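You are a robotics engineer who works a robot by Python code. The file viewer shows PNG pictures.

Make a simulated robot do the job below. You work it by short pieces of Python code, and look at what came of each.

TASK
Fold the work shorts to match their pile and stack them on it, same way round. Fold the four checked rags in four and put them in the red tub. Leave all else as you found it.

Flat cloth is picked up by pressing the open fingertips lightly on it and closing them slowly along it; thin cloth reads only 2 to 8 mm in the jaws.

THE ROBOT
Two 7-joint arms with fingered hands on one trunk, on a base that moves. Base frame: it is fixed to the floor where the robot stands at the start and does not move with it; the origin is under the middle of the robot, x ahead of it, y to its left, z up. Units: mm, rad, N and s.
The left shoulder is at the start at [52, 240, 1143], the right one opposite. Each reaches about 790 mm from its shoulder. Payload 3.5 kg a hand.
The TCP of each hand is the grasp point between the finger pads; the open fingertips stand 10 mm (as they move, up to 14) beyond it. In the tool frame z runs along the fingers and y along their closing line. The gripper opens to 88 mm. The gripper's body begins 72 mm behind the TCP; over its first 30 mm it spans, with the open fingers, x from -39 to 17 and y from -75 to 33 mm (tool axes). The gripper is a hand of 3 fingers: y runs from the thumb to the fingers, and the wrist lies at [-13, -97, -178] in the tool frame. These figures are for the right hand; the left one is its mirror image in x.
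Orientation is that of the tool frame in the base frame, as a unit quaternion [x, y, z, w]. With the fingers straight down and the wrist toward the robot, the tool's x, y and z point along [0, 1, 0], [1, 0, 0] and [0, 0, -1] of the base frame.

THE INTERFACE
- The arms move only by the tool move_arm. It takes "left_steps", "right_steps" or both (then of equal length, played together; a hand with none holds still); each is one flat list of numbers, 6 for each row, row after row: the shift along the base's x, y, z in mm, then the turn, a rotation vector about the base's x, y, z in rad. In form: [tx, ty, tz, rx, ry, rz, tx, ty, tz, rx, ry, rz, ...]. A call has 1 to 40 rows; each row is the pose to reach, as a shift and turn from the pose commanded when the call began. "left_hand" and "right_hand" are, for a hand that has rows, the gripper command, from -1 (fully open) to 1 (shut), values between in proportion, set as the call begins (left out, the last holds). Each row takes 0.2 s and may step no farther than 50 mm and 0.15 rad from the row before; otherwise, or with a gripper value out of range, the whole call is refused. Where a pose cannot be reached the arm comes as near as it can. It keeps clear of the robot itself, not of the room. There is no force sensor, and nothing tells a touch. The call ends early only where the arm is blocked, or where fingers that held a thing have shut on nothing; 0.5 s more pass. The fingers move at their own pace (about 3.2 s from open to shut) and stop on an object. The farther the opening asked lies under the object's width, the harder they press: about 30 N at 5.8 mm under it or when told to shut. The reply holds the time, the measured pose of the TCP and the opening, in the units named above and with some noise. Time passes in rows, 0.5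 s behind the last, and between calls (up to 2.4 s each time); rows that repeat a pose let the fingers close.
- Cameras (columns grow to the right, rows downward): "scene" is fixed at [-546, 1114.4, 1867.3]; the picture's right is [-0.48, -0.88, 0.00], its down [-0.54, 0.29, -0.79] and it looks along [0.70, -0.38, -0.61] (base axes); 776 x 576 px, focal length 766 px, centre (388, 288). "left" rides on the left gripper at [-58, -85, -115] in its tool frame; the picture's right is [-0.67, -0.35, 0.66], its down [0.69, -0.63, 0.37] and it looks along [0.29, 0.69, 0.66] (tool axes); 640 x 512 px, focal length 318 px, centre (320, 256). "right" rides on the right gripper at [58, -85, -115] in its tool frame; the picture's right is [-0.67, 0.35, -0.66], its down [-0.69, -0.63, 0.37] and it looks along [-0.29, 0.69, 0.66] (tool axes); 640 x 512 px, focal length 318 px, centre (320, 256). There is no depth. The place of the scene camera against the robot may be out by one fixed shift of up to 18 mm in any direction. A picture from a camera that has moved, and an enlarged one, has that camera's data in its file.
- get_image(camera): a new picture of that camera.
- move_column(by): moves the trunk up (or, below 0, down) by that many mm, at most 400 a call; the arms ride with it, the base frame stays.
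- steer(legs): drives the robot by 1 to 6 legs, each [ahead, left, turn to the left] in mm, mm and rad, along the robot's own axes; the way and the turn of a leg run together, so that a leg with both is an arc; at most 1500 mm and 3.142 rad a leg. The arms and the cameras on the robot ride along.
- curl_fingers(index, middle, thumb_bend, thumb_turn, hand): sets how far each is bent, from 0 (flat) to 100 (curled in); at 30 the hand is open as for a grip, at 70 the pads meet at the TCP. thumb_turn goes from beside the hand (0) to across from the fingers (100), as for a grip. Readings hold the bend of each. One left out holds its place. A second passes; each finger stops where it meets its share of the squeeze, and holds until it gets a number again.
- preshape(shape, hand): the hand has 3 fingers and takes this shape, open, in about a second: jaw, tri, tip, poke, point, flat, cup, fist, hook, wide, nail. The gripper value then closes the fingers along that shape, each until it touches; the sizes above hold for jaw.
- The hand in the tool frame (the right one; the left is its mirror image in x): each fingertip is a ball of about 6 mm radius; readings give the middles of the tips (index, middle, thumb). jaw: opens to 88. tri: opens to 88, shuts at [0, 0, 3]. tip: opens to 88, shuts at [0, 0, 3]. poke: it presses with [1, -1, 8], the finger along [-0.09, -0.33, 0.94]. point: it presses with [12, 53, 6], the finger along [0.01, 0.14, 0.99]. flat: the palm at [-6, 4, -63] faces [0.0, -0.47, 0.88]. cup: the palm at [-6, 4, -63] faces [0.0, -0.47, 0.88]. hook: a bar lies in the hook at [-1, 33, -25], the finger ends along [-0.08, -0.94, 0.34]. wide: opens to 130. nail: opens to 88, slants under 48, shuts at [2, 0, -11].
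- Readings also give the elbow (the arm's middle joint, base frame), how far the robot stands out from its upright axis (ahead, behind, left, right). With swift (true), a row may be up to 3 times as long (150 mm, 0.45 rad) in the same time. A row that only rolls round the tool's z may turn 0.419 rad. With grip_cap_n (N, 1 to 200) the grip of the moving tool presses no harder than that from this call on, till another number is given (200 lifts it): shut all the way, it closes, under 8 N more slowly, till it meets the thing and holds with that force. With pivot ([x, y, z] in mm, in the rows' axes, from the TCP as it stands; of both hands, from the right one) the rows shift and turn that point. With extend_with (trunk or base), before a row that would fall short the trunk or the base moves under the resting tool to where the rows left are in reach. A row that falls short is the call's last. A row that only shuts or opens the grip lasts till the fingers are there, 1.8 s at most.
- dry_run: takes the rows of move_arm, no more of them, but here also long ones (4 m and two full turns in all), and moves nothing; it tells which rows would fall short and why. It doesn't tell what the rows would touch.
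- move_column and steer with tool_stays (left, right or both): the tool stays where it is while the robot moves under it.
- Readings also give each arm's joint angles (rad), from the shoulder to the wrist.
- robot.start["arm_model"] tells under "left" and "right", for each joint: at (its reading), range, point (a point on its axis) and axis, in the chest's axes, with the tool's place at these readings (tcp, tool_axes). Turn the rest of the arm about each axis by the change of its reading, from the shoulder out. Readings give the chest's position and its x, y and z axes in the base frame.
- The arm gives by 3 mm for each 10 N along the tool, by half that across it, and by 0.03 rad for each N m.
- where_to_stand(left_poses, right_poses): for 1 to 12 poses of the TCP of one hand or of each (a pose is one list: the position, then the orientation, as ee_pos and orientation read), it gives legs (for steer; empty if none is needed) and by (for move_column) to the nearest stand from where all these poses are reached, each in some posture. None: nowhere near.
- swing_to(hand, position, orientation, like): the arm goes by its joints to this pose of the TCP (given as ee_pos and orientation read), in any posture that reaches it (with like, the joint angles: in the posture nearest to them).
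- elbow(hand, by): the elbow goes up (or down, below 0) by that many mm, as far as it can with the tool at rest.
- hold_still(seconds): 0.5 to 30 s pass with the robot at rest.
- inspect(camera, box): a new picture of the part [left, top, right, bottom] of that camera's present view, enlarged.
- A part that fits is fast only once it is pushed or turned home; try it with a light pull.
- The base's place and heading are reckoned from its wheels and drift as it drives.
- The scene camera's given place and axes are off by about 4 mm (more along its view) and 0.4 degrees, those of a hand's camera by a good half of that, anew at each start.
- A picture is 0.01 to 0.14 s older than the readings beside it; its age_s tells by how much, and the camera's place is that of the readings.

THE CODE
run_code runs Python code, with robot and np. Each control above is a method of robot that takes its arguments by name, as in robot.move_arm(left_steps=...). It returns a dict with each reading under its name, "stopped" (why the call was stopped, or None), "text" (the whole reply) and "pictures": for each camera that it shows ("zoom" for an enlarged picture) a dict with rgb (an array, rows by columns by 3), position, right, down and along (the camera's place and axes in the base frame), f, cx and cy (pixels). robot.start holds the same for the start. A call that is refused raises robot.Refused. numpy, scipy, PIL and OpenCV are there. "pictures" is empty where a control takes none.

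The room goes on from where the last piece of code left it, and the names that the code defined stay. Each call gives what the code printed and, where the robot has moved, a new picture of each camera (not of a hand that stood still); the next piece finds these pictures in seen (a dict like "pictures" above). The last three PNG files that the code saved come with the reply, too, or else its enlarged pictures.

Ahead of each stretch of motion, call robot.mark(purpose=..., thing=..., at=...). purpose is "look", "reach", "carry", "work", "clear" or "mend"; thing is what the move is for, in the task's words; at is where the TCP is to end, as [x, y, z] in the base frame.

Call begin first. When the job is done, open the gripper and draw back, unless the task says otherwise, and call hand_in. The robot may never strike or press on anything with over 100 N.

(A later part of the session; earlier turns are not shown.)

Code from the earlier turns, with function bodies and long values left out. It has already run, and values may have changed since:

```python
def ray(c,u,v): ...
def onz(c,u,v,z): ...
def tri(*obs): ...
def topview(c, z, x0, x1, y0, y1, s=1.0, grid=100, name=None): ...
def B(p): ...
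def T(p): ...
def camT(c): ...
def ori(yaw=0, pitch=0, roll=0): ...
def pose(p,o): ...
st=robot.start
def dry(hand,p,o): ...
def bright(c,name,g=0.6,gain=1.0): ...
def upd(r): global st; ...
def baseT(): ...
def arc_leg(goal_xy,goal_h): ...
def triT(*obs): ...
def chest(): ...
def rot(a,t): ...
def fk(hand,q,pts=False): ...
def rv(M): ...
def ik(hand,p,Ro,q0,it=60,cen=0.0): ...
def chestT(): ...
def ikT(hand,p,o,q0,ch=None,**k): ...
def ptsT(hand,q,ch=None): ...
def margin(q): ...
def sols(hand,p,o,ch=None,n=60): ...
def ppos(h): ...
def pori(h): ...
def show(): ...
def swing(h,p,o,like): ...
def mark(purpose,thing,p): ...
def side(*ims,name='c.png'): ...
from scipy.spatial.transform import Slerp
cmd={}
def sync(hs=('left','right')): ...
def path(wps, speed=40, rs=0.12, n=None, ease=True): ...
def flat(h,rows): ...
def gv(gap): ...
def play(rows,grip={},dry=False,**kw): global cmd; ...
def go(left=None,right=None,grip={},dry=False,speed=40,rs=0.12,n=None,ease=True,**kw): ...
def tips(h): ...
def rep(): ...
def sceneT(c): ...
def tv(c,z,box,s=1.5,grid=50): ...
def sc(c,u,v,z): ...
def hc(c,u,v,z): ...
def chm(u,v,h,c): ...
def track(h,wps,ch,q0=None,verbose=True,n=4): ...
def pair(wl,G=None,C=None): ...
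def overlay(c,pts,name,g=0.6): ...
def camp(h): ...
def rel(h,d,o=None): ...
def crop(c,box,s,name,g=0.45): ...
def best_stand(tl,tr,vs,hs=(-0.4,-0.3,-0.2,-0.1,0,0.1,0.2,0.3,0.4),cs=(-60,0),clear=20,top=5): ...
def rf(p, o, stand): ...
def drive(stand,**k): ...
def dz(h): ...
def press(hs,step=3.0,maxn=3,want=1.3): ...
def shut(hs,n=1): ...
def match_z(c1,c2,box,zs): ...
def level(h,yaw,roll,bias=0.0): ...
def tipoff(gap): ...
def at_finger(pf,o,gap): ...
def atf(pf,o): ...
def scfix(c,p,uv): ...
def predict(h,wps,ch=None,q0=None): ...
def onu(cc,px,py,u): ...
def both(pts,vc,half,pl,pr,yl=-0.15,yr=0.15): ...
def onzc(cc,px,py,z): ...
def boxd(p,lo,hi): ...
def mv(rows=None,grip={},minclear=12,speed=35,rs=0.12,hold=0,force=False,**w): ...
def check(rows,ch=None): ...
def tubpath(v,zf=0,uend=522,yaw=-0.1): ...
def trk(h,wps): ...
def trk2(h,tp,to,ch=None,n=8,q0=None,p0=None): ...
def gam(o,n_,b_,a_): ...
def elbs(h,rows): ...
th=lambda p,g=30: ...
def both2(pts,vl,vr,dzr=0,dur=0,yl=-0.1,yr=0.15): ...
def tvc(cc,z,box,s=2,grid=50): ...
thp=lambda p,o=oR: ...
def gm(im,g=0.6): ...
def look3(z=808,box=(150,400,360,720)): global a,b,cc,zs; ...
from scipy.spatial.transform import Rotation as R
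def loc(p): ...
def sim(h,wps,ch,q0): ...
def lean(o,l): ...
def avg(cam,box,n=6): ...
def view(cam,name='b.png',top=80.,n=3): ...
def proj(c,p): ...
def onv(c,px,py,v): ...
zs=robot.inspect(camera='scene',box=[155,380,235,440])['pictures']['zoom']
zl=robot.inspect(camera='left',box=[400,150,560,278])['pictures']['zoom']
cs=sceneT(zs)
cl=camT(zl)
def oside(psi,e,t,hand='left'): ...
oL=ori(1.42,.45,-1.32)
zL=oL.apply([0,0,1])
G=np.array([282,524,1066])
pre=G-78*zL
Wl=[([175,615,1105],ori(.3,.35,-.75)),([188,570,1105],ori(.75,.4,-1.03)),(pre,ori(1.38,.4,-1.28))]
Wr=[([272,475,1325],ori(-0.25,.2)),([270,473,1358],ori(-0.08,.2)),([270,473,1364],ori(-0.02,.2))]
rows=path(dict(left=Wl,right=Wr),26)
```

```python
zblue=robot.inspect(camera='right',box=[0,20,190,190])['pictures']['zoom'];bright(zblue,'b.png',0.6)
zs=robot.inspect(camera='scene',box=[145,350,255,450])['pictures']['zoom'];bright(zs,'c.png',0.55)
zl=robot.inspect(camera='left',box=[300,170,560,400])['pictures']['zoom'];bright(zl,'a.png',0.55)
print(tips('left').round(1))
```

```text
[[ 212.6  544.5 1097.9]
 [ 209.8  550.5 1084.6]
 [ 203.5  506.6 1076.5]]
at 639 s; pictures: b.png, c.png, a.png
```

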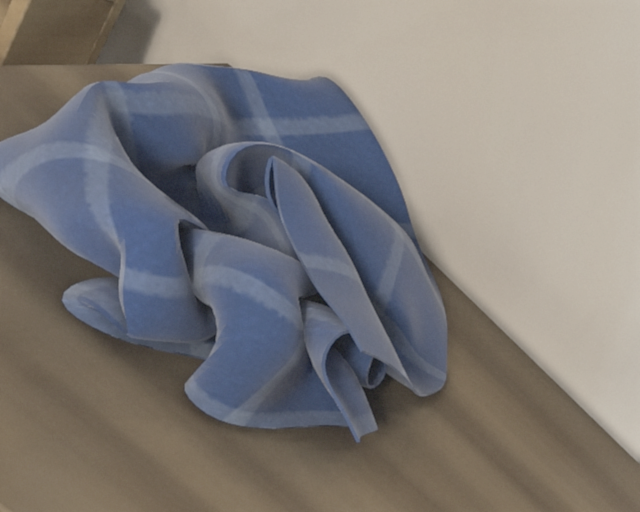

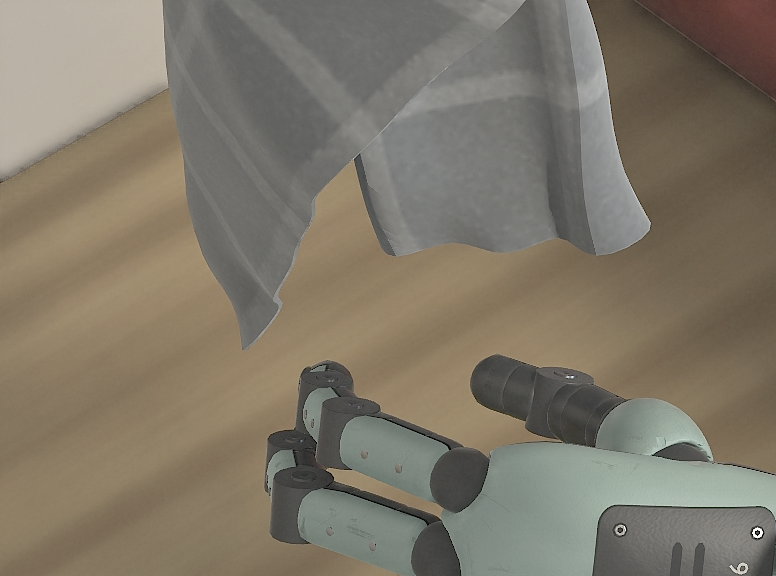

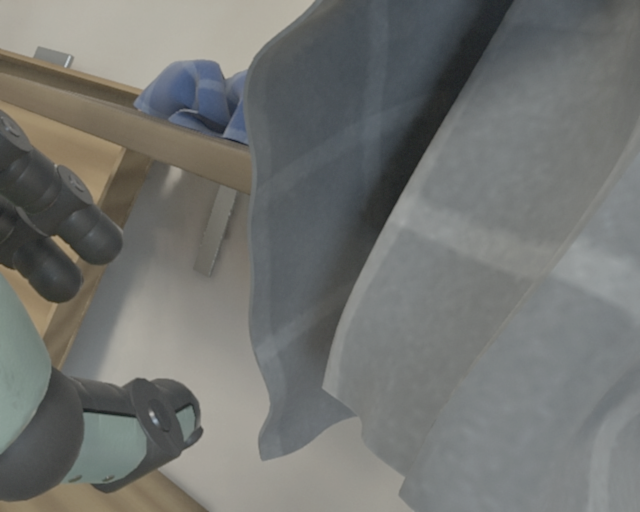

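```python
cs,e=scfix(zs,tips('left')[2],(498,381));print(e);cl=camT(zl)
for n,a_,b_ in [('tip',(243,349),(262,460)),('curl',(280,300),(270,400)),('w',(293,265),(253,345)),('k',(316,198),(250,190)),('fl',(395,255),(323,388))]:
    print(n,*tri((cs,*a_),(cl,*b_)))
print(cl['position'])
```

```text
[ 3.63 -6.06  5.85]
tip [ 298.2  526.6 1034. ] [1.8, 1.8]
curl [ 280.3  521.8 1060.5] [1.0, 1.0]
w [ 267.   523.2 1079.5] [2.0, 2.0]
k [ 242.7  524.7 1121.3] [1.7, 1.7]
fl [ 256.7  499.8 1078.9] [1.7, 1.7]
[  92.41  432.29 1134.9 ]
at 639 s; pictures: none, as the robot has not moved
```

```python
G=np.array([300,524,1056]);oL=ori(1.45,.40,-1.38)
ok=mv(left=[([255,524,1063],oL),(G,oL)],speed=22)
rep();print(tips('left').round(1))
zs=robot.inspect(camera='scene',box=[135,350,245,450])['pictures']['zoom'];bright(zs,'c.png',0.55)
zl=robot.inspect(camera='left',box=[250,210,450,400])['pictures']['zoom'];bright(zl,'a.png',0.55)
```

```text
left cmd z 1056.0 dev [-0.6 -0.2  1.7] gap 33.0 [56.0, 55.0, 54.0, 100.0] tips z [1070.5 1056.9 1049.1] rot [-4. -2.  1.]
right cmd z 1364.0 dev [-2.2 -0.2  1.3] gap 0.0 [70.0, 71.0, 70.0, 100.0] tips z [1362.2 1362.9 1360.6] rot [ 5.  2. -2.]
[[ 305.2  542.1 1070.5]
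 [ 303.5  547.8 1056.9]
 [ 299.2  503.6 1049.1]]
at 641 s; pictures: scene, left, c.png, a.png
```

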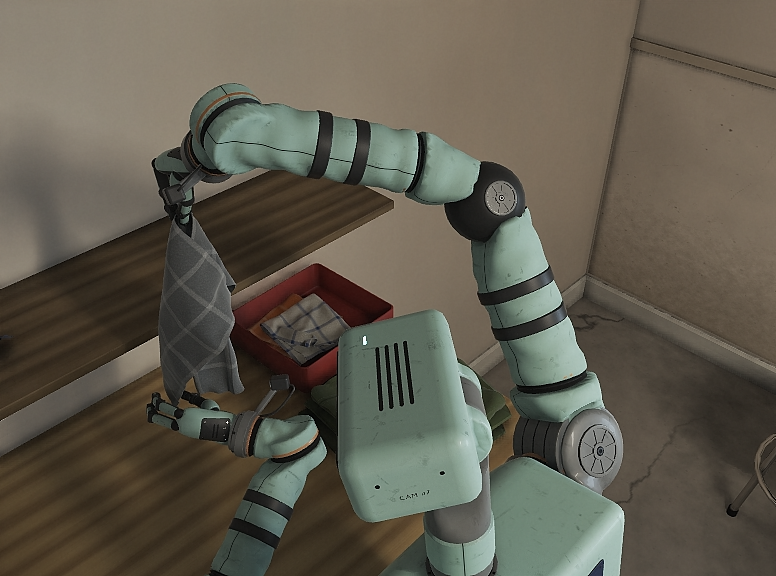

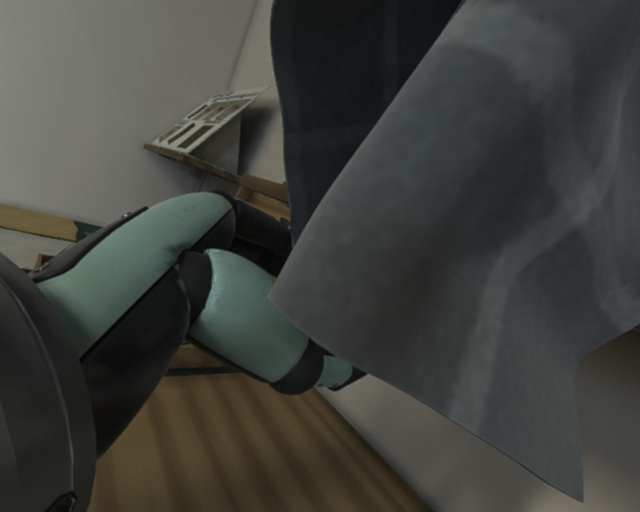

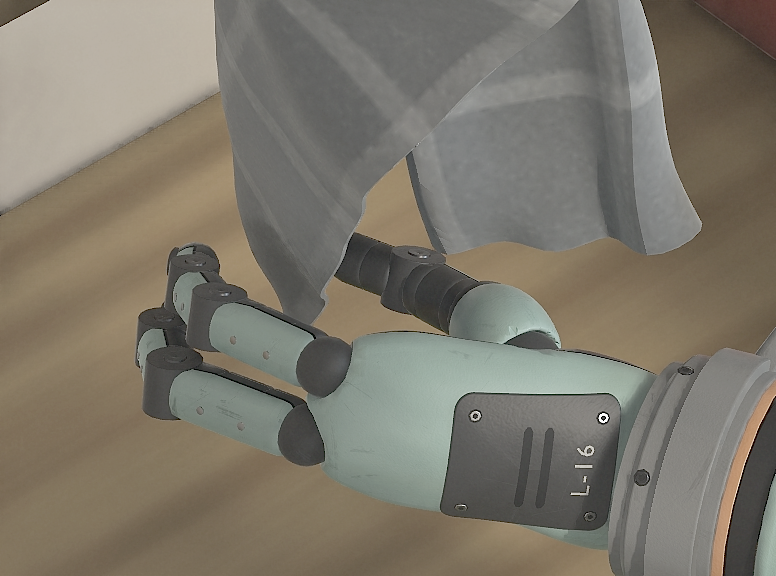

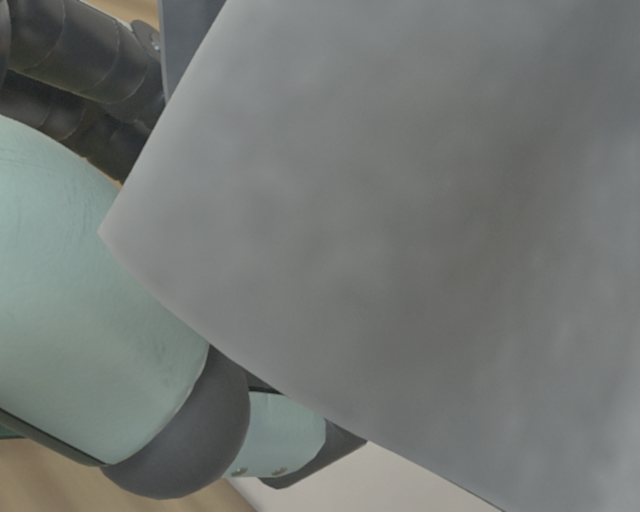

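```python
shut(['left'],n=1);print(np.array(st['left_fingertips']))
if np.array(st['left_fingertips'])[2,1]<-1:
    Wl=[([272,572,1098],ori(.6,.6,-1.15)),([240,628,1150],ori(-.1,.5,-.65)),([245,625,1240],ori(0,.25,-.15)),([272,580,1318],ori(.4,.2))]
    Wr=[([268,455,1340],ori(0,.2)),([262,425,1290],ori(.05,.2)),([245,385,1230],ori(.1,.2,.1)),([215,380,1165],ori(.1,.3,.4))]
    rows=path(dict(left=Wl,right=Wr),30);print(len(rows['left']),check(rows),max(np.linalg.norm(a_[0]-b_[0]) for a_,b_ in zip(rows['left'],rows['right'])))
    print(elbs('left',rows['left'])[::3],elbs('right',rows['right'])[::3])
    mark('work','grey checked rag',[272,580,1318])
    ok=mv(rows)
    rep();print(np.array(st['left_fingertips']))
    zs=robot.inspect(camera='scene',box=[0,230,340,500])['pictures']['zoom'];bright(zs,'c.png',0.55)
```

```text
[[-6.4  0.9  3.1]
 [ 9.2 -0.3  5.2]
 [ 0.4 -9.2  4.3]]
22 ([(43, 'left', 'elbow', 'bottles', 3), (159, 'right', 'knuckle', 'shelf', 21)], {'left': (array([ 2.43,  0.7 , -1.51,  1.22,  2.15, -2.07,  2.04]), array([   4.,  774., 1384.])), 'right': (array([ 2.27,  1.51, -1.81,  2.19,  1.45, -0.77,  1.65]), array([ -87.,   56., 1312.]))}) 311.620043342181
[[   4.  713.  946.]
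 [  17.  811.  962.]
 [  15.  910. 1022.]
 [ -14.  986. 1123.]
 [ -41. 1001. 1219.]
 [ -15.  955. 1283.]
 [   1.  881. 1346.]
 [   4.  774. 1384.]] [[ -39.  261. 1419.]
 [ -40.  250. 1417.]
 [ -41.  234. 1415.]
 [ -42.  209. 1408.]
 [ -45.  177. 1397.]
 [ -55.  135. 1376.]
 [ -68.   93. 1347.]
 [ -87.   56. 1312.]]
left cmd z 1318.0 dev [-0.9 -0.3  2.1] gap 0.0 [69.0, 74.0, 73.0, 100.0] tips z [1316.1 1317.9 1318.8] rot [-2.  1. -2.]
right cmd z 1165.0 dev [-1.8  0.3  1.2] gap 0.0 [70.0, 71.0, 70.0, 100.0] tips z [1165.6 1160.4 1160.4] rot [2. 4. 7.]
[[-5.6  2.1  4.5]
 [ 9.9 -6.3  1. ]
 [-1.3 -0.1  1.3]]
at 649 s; pictures: scene, right, left, c.png
```

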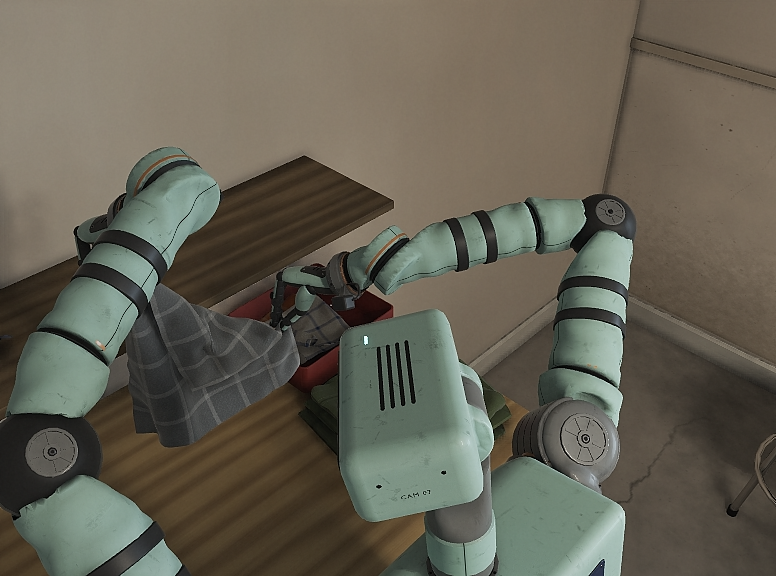

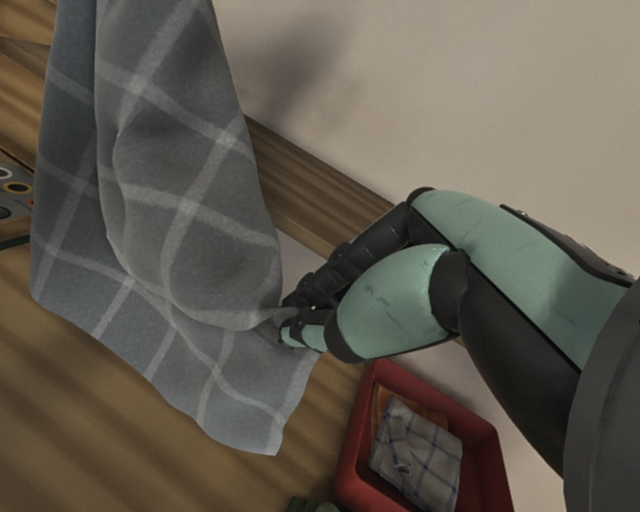

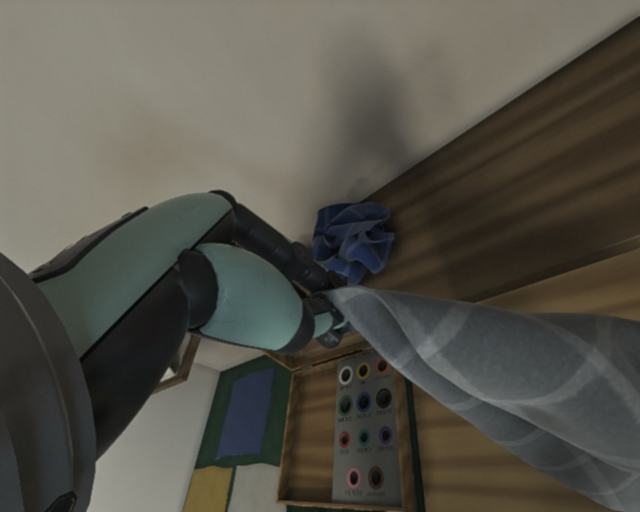

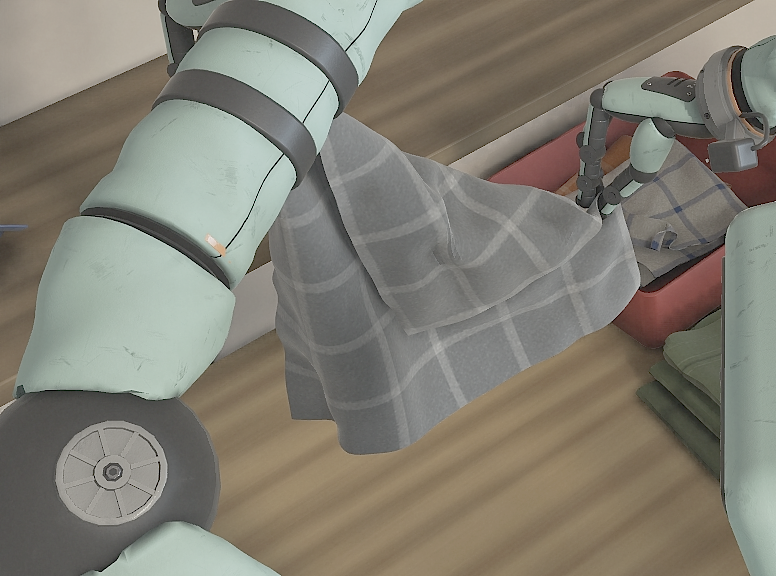

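```python
zl=robot.inspect(camera='left',box=[270,240,410,360])['pictures']['zoom'];bright(zl,'a.png',0.5)
zblue2=robot.inspect(camera='left',box=[295,190,415,300])['pictures']['zoom'];bright(zblue2,'b.png',0.55)
```

```text
at 651 s; pictures: a.png, b.png
```

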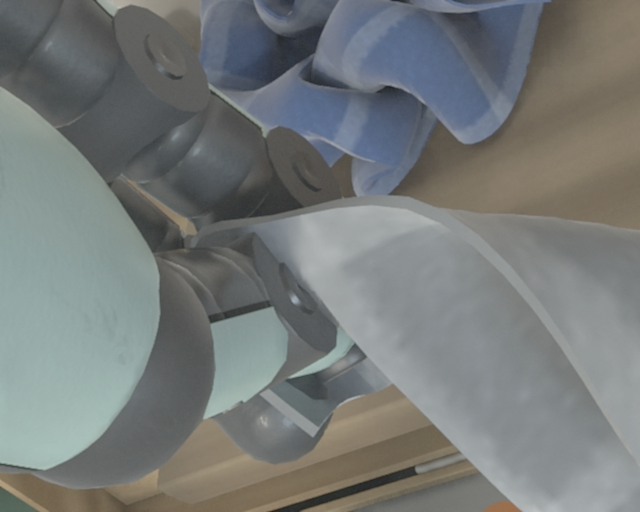

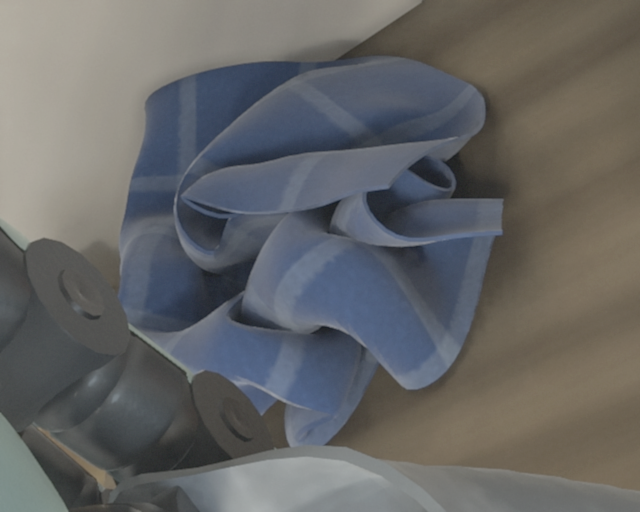

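```python
mark('clear','grey checked rag',[185,400,1150])
ok=mv(right=[([205,378,1175],ori(.1,.3,.45)),([185,400,1150],ori(.0,.3,.55))],grip={'right':gv(32)},hold=5,speed=16)
rep();print(np.array(st['left_fingertips']))
zs=robot.inspect(camera='scene',box=[0,230,340,500])['pictures']['zoom'];bright(zs,'c.png',0.55)
a=robot.get_image(camera='left')['pictures']['left'];bright(a,'a.png',0.55)
b=robot.get_image(camera='right')['pictures']['right'];bright(b,'b.png',0.55)
```

```text
left cmd z 1318.0 dev [-0.7 -1.5  2.2] gap 0.0 [69.0, 73.0, 73.0, 100.0] tips z [1316.2 1317.6 1318.9] rot [-2.  1.  2.]
right cmd z 1150.0 dev [-2.  -0.5  1. ] gap 31.5 [55.0, 56.0, 56.0, 100.0] tips z [1157.8 1150.1 1141.6] rot [ 4. -2.  2.]
[[-5.6  2.1  4.5]
 [ 9.2 -4.6  1.7]
 [-1.3 -0.1  1.3]]
at 657 s; pictures: scene, right, c.png, a.png, b.png
```

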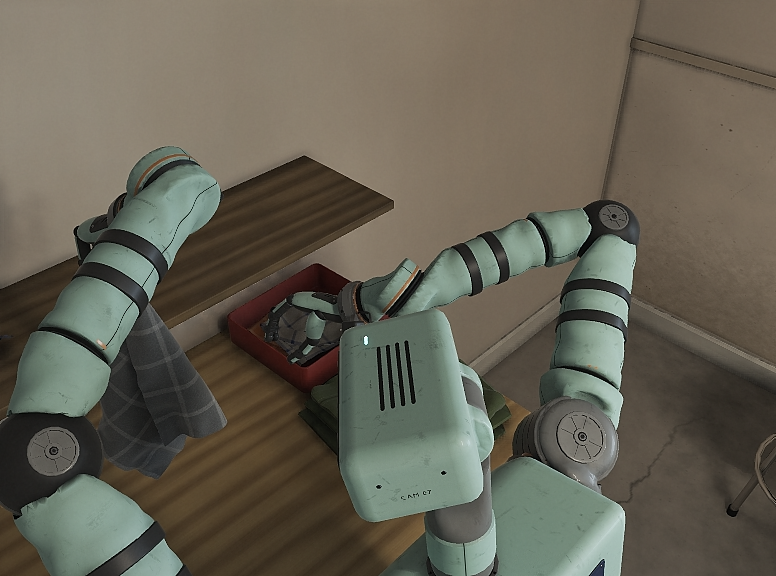

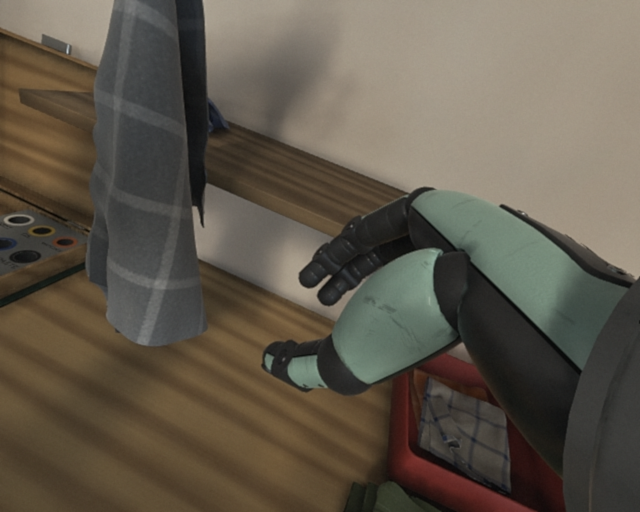

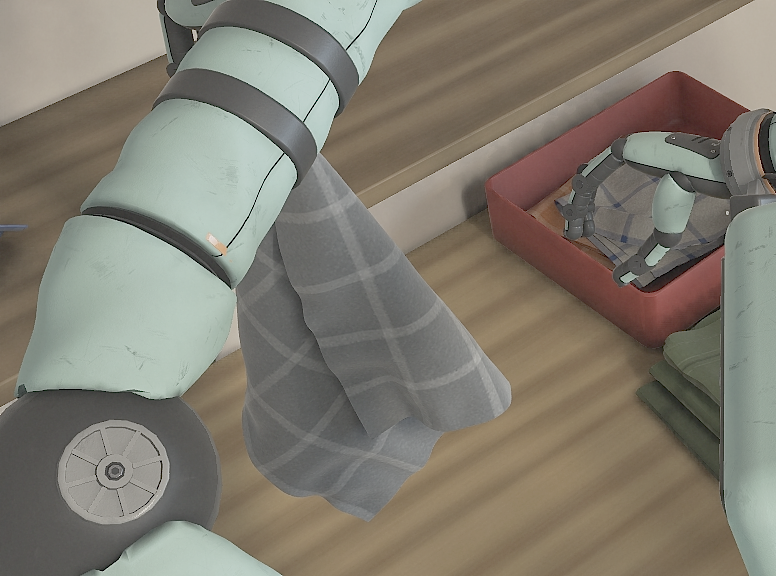

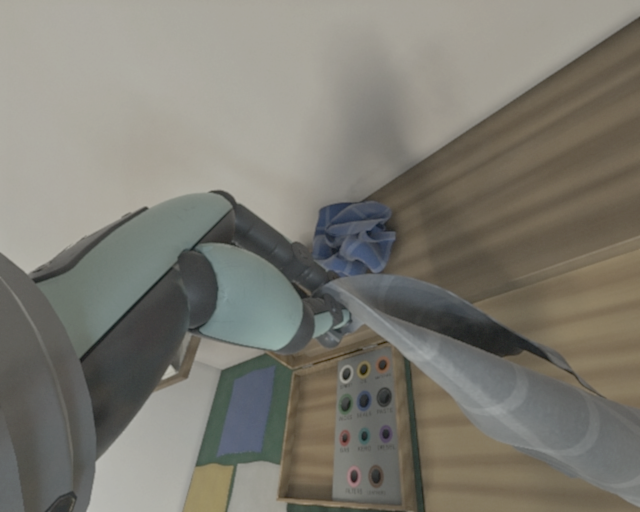

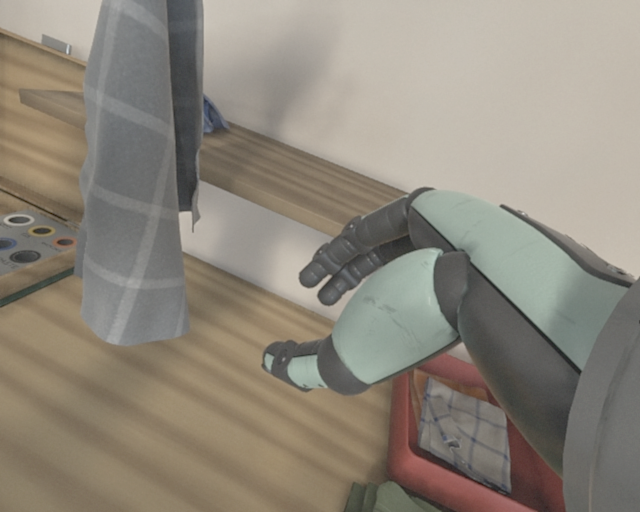

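```python
zl=robot.inspect(camera='left',box=[300,240,640,512])['pictures']['zoom'];bright(zl,'a.png',0.5)
zr=robot.inspect(camera='right',box=[0,0,400,360])['pictures']['zoom'];bright(zr,'b.png',0.5)
zs=robot.inspect(camera='scene',box=[70,290,270,490])['pictures']['zoom'];bright(zs,'c.png',0.5)
```

```text
at 661 s; pictures: a.png, b.png, c.png
```

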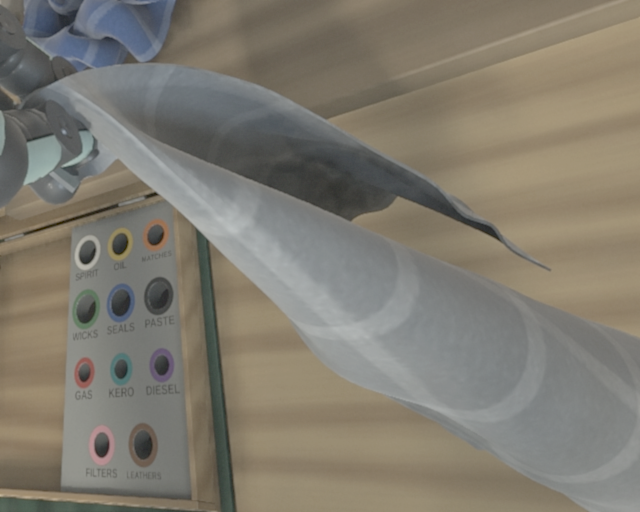

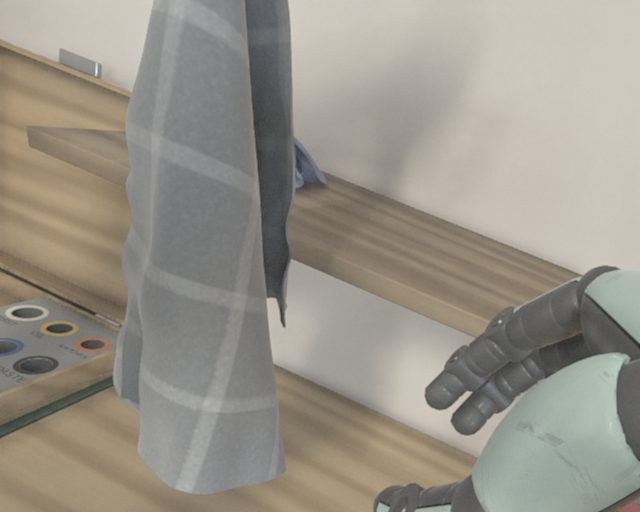

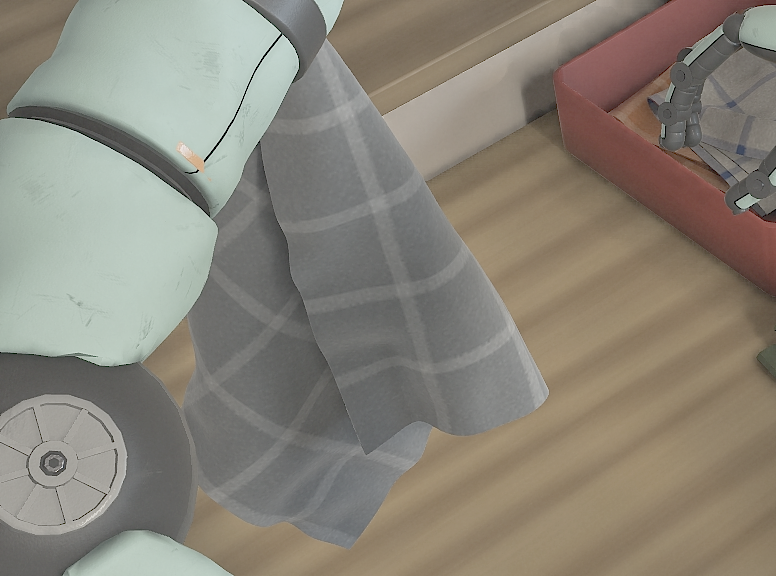

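```python
cl=camT(zl);cr=camT(zr);cs=sceneT(zs);cs['position']=cs['position']+[3,-7,6]
print(cl['position'],cr['position'])
print('c2',tri((cl,550,268),(cr,284,327)))
print('flute',tri((cs,548,398),(cr,190,492)),'fx',tri((cs,503,340),(cr,212,402)))
print('front corner',tri((cs,365,455),(cr,116,392)))
# edge curve: match by epipolar search
EL=[(550,268),(505,238),(452,198),(400,165),(350,135),(290,100),(230,76)]
ER=np.array([(284,327),(286,290),(290,258),(287,230),(293,190),(295,150),(292,90),(290,30)],float)
ERd=np.array([np.interp(np.linspace(0,7,200),np.arange(8),ER[:,k]) for k in (0,1)]).T
for p in EL:
    best=min((tri((cl,*p),(cr,*q)) for q in ERd),key=lambda x:x[1][0]);print(p,best)
print('bottom',tri((cl,396,200),(cr,275,298)))
```

```text
[ 196.17  482.77 1416.2 ] [  63.43  388.69 1247.8 ]
c2 (array([ 286.5,  520.1, 1105.7]), [3.2, 3.2])
flute (array([ 193.4,  504. , 1057.6]), [0.3, 0.3]) fx (array([ 212.9,  512.5, 1093.3]), [2.3, 2.3])
front corner (array([ 228.1,  586.2, 1055.7]), [0.7, 0.7])
(550, 268) (array([ 272.7,  514.4, 1153. ]), [2.6, 2.6])
(505, 238) (array([ 286.2,  523.2, 1149.4]), [2.2, 2.2])
(452, 198) (array([ 308.7,  536.7, 1138.8]), [2.5, 2.5])
(400, 165) (array([ 334. ,  553.2, 1127.2]), [1.7, 1.7])
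(350, 135) (array([ 365.7,  574.2, 1110.8]), [0.4, 0.4])
(290, 100) (array([ 391.5,  596.2, 1122. ]), [0.0, 0.0])
(230, 76) (array([ 326.7,  567.2, 1247.2]), [0.0, 0.0])
bottom (array([ 335.6,  565.8, 1092.1]), [1.7, 1.7])
at 661 s; pictures: none, as the robot has not moved
```

```python
oR=oside(1.45,-0.2,0.25,'right');print(oR.as_matrix().round(2))
G=np.array([300,540,1068]);pre=G-88*oR.apply([0,0,1])
rows=path(dict(right=[([245,420,1120],ori(-.05,.28,.95)),(pre,oR)]),28);print(len(rows['right']),check(rows),elbs('right',rows['right'])[::2])
mark('reach','grey checked rag, second corner',G)
ok=mv(rows)
rep()
zl=robot.inspect(camera='left',box=[400,240,640,480])['pictures']['zoom'];bright(zl,'a.png',0.5)
b=robot.get_image(camera='right')['pictures']['right'];bright(b,'b.png',0.5)
```

```text
[[-0.22  0.97  0.12]
 [ 0.22 -0.07  0.97]
 [ 0.95  0.24 -0.2 ]]
8 ([(43, 'right', 'knuckle', 'shelf', 7)], {'right': (array([ 1.07,  1.09, -0.95,  1.86, -0.  , -0.14,  2.69]), array([ -12.,   69., 1089.]))}) [[ -84.   47. 1295.]
 [ -59.   46. 1262.]
 [ -33.   47. 1200.]
 [ -14.   61. 1112.]]
left cmd z 1318.0 dev [-0.8 -1.3  2. ] gap 0.0 [69.0, 73.0, 73.0, 100.0] tips z [1316.  1317.4 1318.7] rot [-2.  1.  2.]
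right cmd z 1085.5 dev [-1.9  0.4  0.4] gap 31.5 [55.0, 56.0, 56.0, 100.0] tips z [1095.5 1082.1 1079.6] rot [ 3. -3. -1.]
at 664 s; pictures: scene, right, a.png, b.png
```

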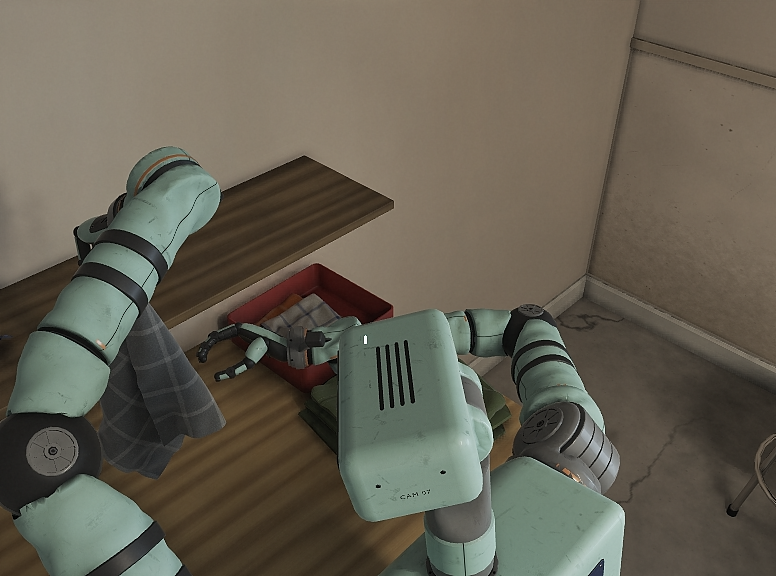

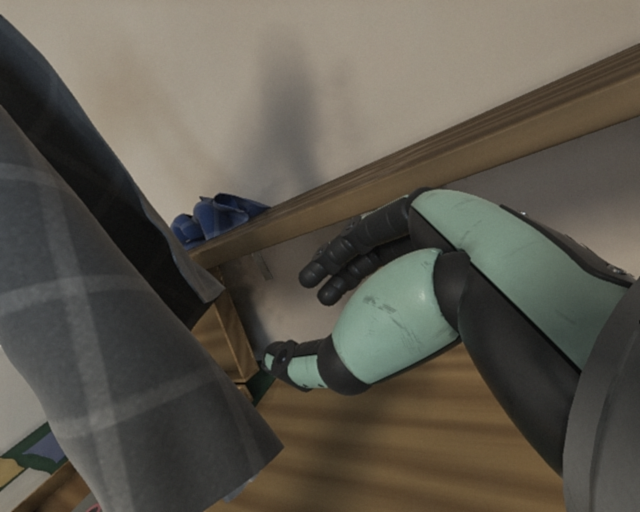

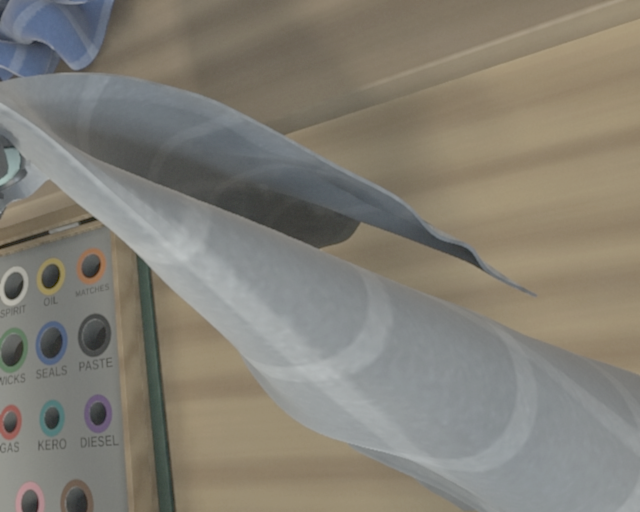

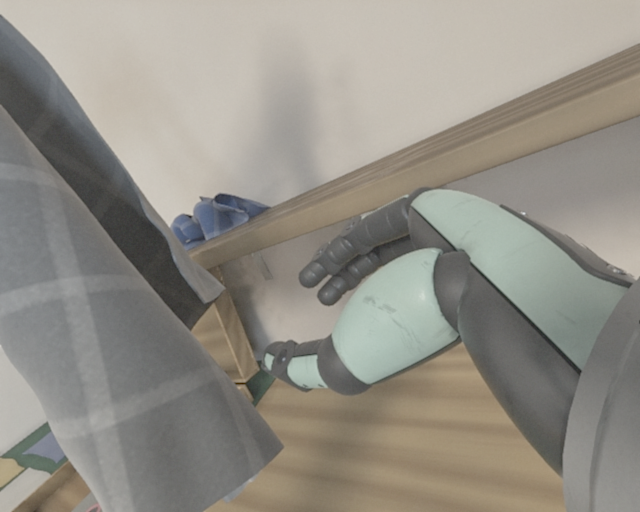

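```python
zr=robot.inspect(camera='right',box=[100,170,280,350])['pictures']['zoom'];bright(zr,'b.png',0.42)
cl=camT(zl);cb=camT(b)
p,e=tri((cl,538,296),(cb,223,287));print(p,e,np.linalg.norm(p-ppos('left')))
print(tri((cl,358,222),(cb,197,320)))
```

```text
[ 294.2  513.6 1107.5] [4.9, 4.9] 223.43842113373356
(array([ 328.3,  575.3, 1086.3]), [12.0, 12.0])
at 664 s; pictures: b.png
```

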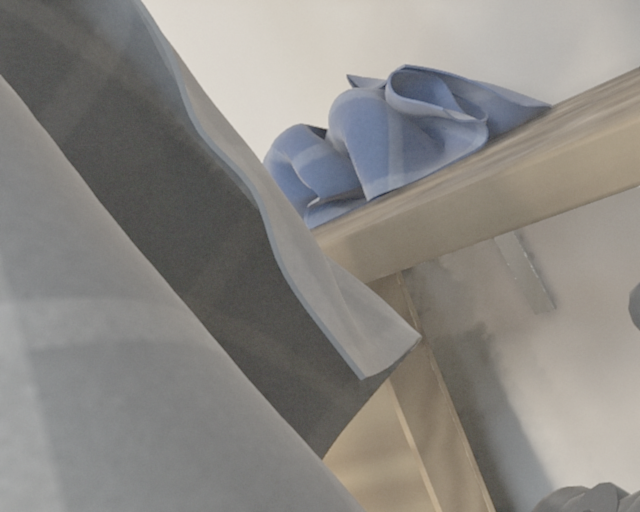

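```python
cr=camT(zr)
p,e=tri((cl,538,296),(cr,362,378));print(p,e,np.linalg.norm(p-ppos('left')))
ER=np.array([(362,378),(320,325),(280,262),(255,200),(200,130),(175,60),(140,0)],float)
ERd=np.array([np.interp(np.linspace(0,6,200),np.arange(7),ER[:,k]) for k in (0,1)]).T
for p in [(510,282),(485,268),(465,246),(420,220)]:
    print(p,min((tri((cl,*p),(cr,*q)) for q in ERd),key=lambda x:x[1][0]))
EL=np.array([(538,296),(485,272),(440,252),(400,235),(358,222),(345,243)],float)
ELd=np.array([np.interp(np.linspace(0,5,200),np.arange(6),EL[:,k]) for k in (0,1)]).T
for q in [(390,362),(420,338),(385,385),(325,456)]:
    print(q,min((tri((cl,*p),(cr,*q)) for p in ELd),key=lambda x:x[1][0]))
print(tips('right').round(1))
```

```text
[ 289.1  517.5 1105.8] [1.7, 1.7] 223.4920591547714
(510, 282) (array([ 286.3,  518.6, 1137.9]), [0.0, 0.0])
(485, 268) (array([ 290.2,  522.7, 1143.1]), [0.0, 0.0])
(465, 246) (array([ 289. ,  521.7, 1168. ]), [0.0, 0.0])
(420, 220) (array([ 295.5,  528.6, 1178.5]), [0.0, 0.0])
(390, 362) (array([ 304.7,  531. , 1101.5]), [0.0, 0.0])
(420, 338) (array([ 327. ,  550.4, 1096.9]), [3.1, 3.1])
(385, 385) (array([ 333.7,  576.7, 1085.9]), [0.0, 0.0])
(325, 456) (array([ 284.6,  521.5, 1097.5]), [9.1, 9.1])
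[[ 307.9  457.1 1095.5]
 [ 311.6  454.9 1082.1]
 [ 265.5  459.4 1079.6]]
at 664 s; pictures: none, as the robot has not moved
```

```python
oR=oside(1.36,-0.17,0.15,'right');G=np.array([300,526.5,1118.5]);z_=oR.apply([0,0,1])
ok=mv(right=[(G-45*z_+[0,0,-3],oR),(G,oR)],speed=20)
rep();print(tips('right').round(1))
zl=robot.inspect(camera='left',box=[460,280,640,460])['pictures']['zoom'];bright(zl,'a.png',0.5)
zr=robot.inspect(camera='right',box=[170,200,390,410])['pictures']['zoom'];bright(zr,'b.png',0.42)
```

```text
left cmd z 1318.0 dev [-0.7 -0.8  1.9] gap 0.0 [69.0, 73.0, 73.0, 100.0] tips z [1315.9 1317.3 1318.6] rot [-2.  1.  2.]
right cmd z 1118.5 dev [-1.5 -0.   0.9] gap 31.5 [55.0, 56.0, 56.0, 100.0] tips z [1127.2 1113.4 1115.4] rot [-0. -4. -2.]
[[ 319.5  526.2 1127.2]
 [ 321.8  524.2 1113.4]
 [ 276.5  533.7 1115.4]]
at 668 s; pictures: scene, right, a.png, b.png
```

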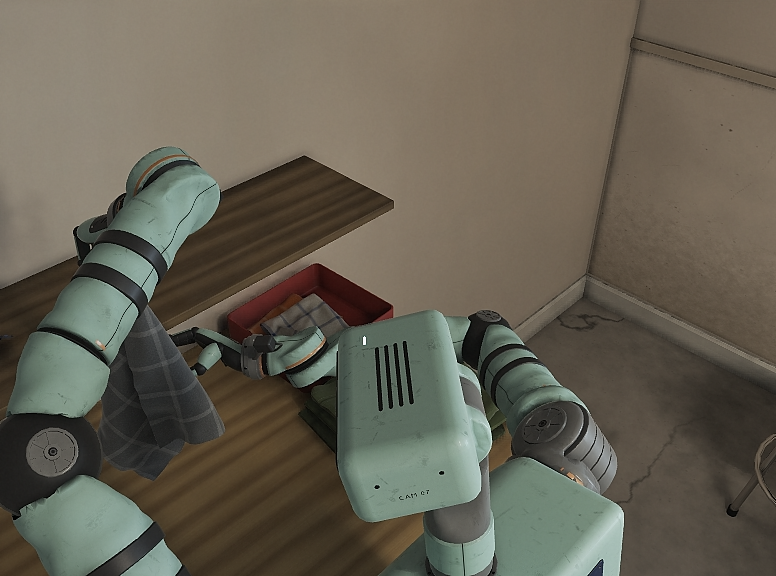

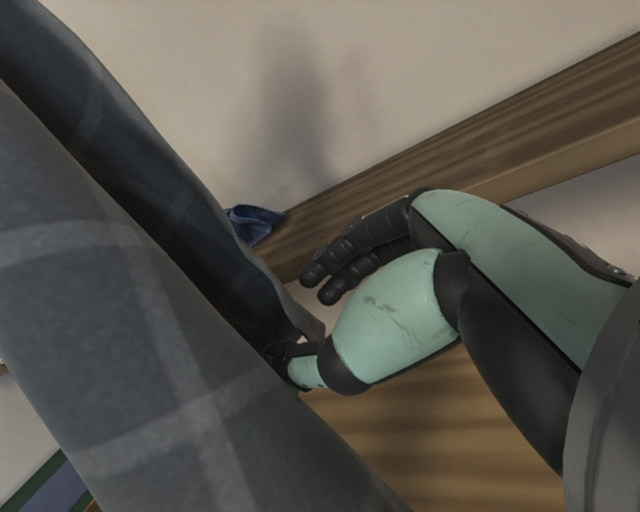

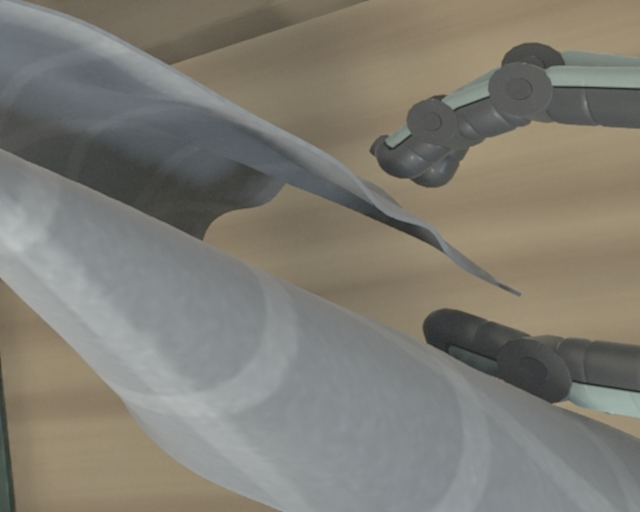

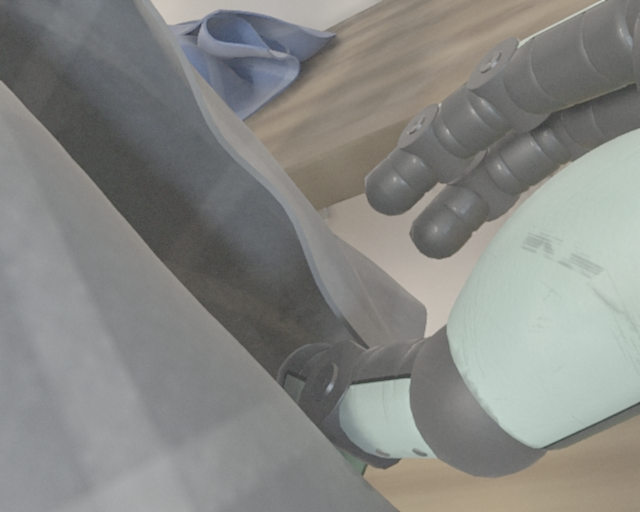

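```python
shut(['right'],n=1);print(np.array(st['right_fingertips']))
if np.array(st['right_fingertips'])[2,1]<-1:
    Wr=[([262,465,1145],ori(-.05,.25,.9)),([205,418,1190],ori(.1,.2))]
    Wl=[([245,610,1268],ori(.15,.2)),([205,635,1190],ori(-.1,.2))]
    rows=path(dict(left=Wl,right=Wr),28);print(len(rows['left']),check(rows),max(np.linalg.norm(a_[0]-b_[0]) for a_,b_ in zip(rows['left'],rows['right'])))
    mark('work','grey checked rag',[205,418,1190])
    ok=mv(rows)
    rep();print(np.array(st['left_fingertips']),np.array(st['right_fingertips']))
    zs=robot.inspect(camera='scene',box=[60,270,340,540])['pictures']['zoom'];bright(zs,'c.png',0.55)
```

```text
[[ 6.4  2.2  2.2]
 [-8.8 -1.   3.3]
 [-0.3 -1.3  3. ]]
13 ([(181, 'left', 'knuckle', 'shelf', 12), (45, 'right', 'knuckle', 'shelf', 0)], {'left': (array([ 1.96,  1.18, -1.16,  2.07,  1.84, -1.76,  1.82]), array([   2.,  933., 1290.])), 'right': (array([ 2.32,  1.2 , -1.6 ,  2.06,  1.81, -1.44,  1.76]), array([ -32.,  127., 1349.]))}) 217.0
left cmd z 1190.0 dev [-1.2  0.2  2.2] gap 0.0 [70.0, 73.0, 73.0, 100.0] tips z [1188.2 1189.6 1191.9] rot [-4.  2.  3.]
right cmd z 1190.0 dev [-1.6  0.8  1.2] gap 0.0 [70.0, 72.0, 70.0, 100.0] tips z [1188.7 1188.4 1189.3] rot [-0.  2.  6.]
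[[-5.6  2.1  4.5]
 [ 9.2 -4.6  1.7]
 [-0.7  1.6  0.6]] [[ 5.9  1.1  2.8]
 [-9.4 -0.2  2.8]
 [-1.5  0.   1.9]]
at 675 s; pictures: scene, right, left, c.png
```

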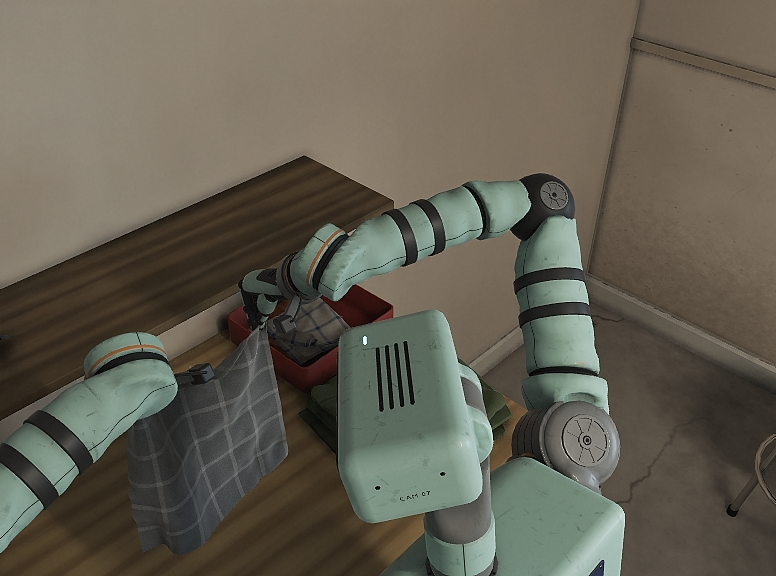

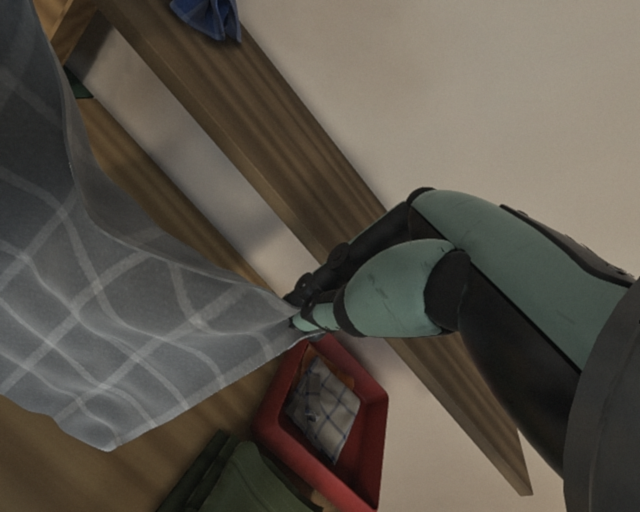

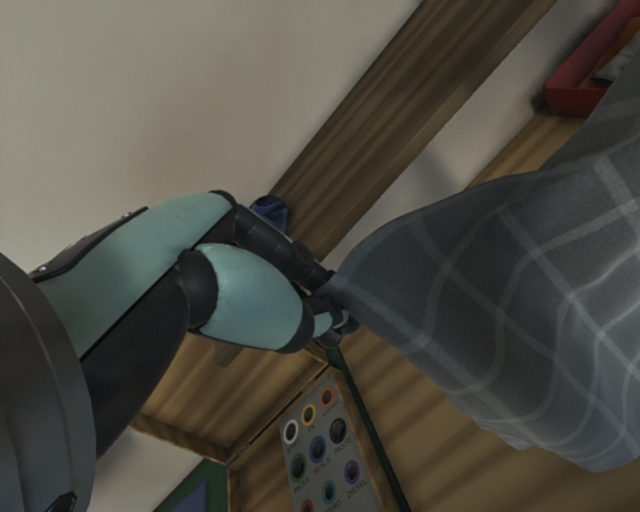

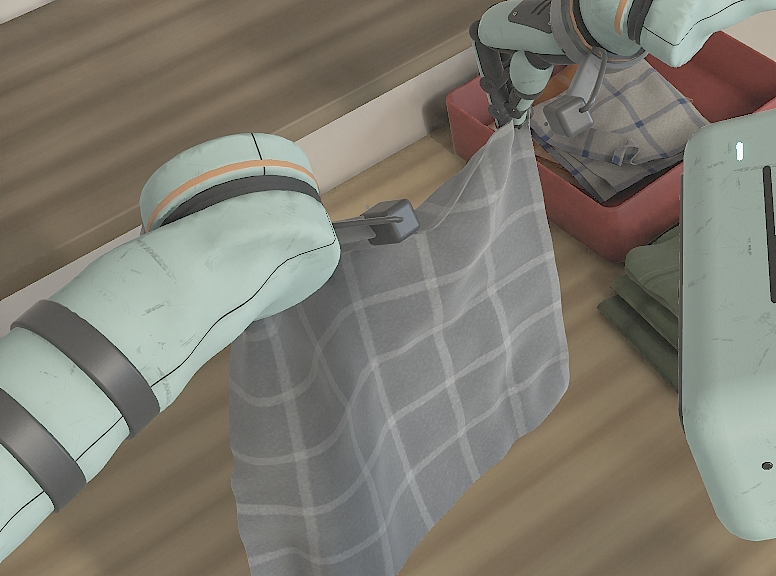

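```python
vl,vr=648,405
mark('work','grey checked rag',[195,vr,1125])
ok=mv(**both2([(195,1125,.2)],vl,vr,yr=0.1),speed=16)
rep();print(np.array(st['left_fingertips']),np.array(st['right_fingertips']))
zs=robot.inspect(camera='scene',box=[60,306,340,576])['pictures']['zoom'];bright(zs,'c.png',0.55)
a=robot.get_image(camera='left')['pictures']['left'];bright(a,'a.png',0.55)
b=robot.get_image(camera='right')['pictures']['right'];bright(b,'b.png',0.55)
```

```text
left cmd z 1125.0 dev [-1.1  0.2  2. ] gap 0.0 [70.0, 73.0, 73.0, 100.0] tips z [1123.  1124.4 1126.7] rot [-5.  3.  1.]
right cmd z 1125.0 dev [-1.4  0.5  1.1] gap 0.0 [71.0, 71.0, 70.0, 100.0] tips z [1122.5 1123.3 1124.2] rot [4. 0. 6.]
[[-5.6  2.1  4.5]
 [ 9.2 -4.6  1.7]
 [-0.7  1.6  0.6]] [[ 5.7  0.2  3.7]
 [-9.4 -0.2  2.8]
 [-2.1  1.3  2.2]]
at 680 s; pictures: scene, right, left, c.png, a.png, b.png
```

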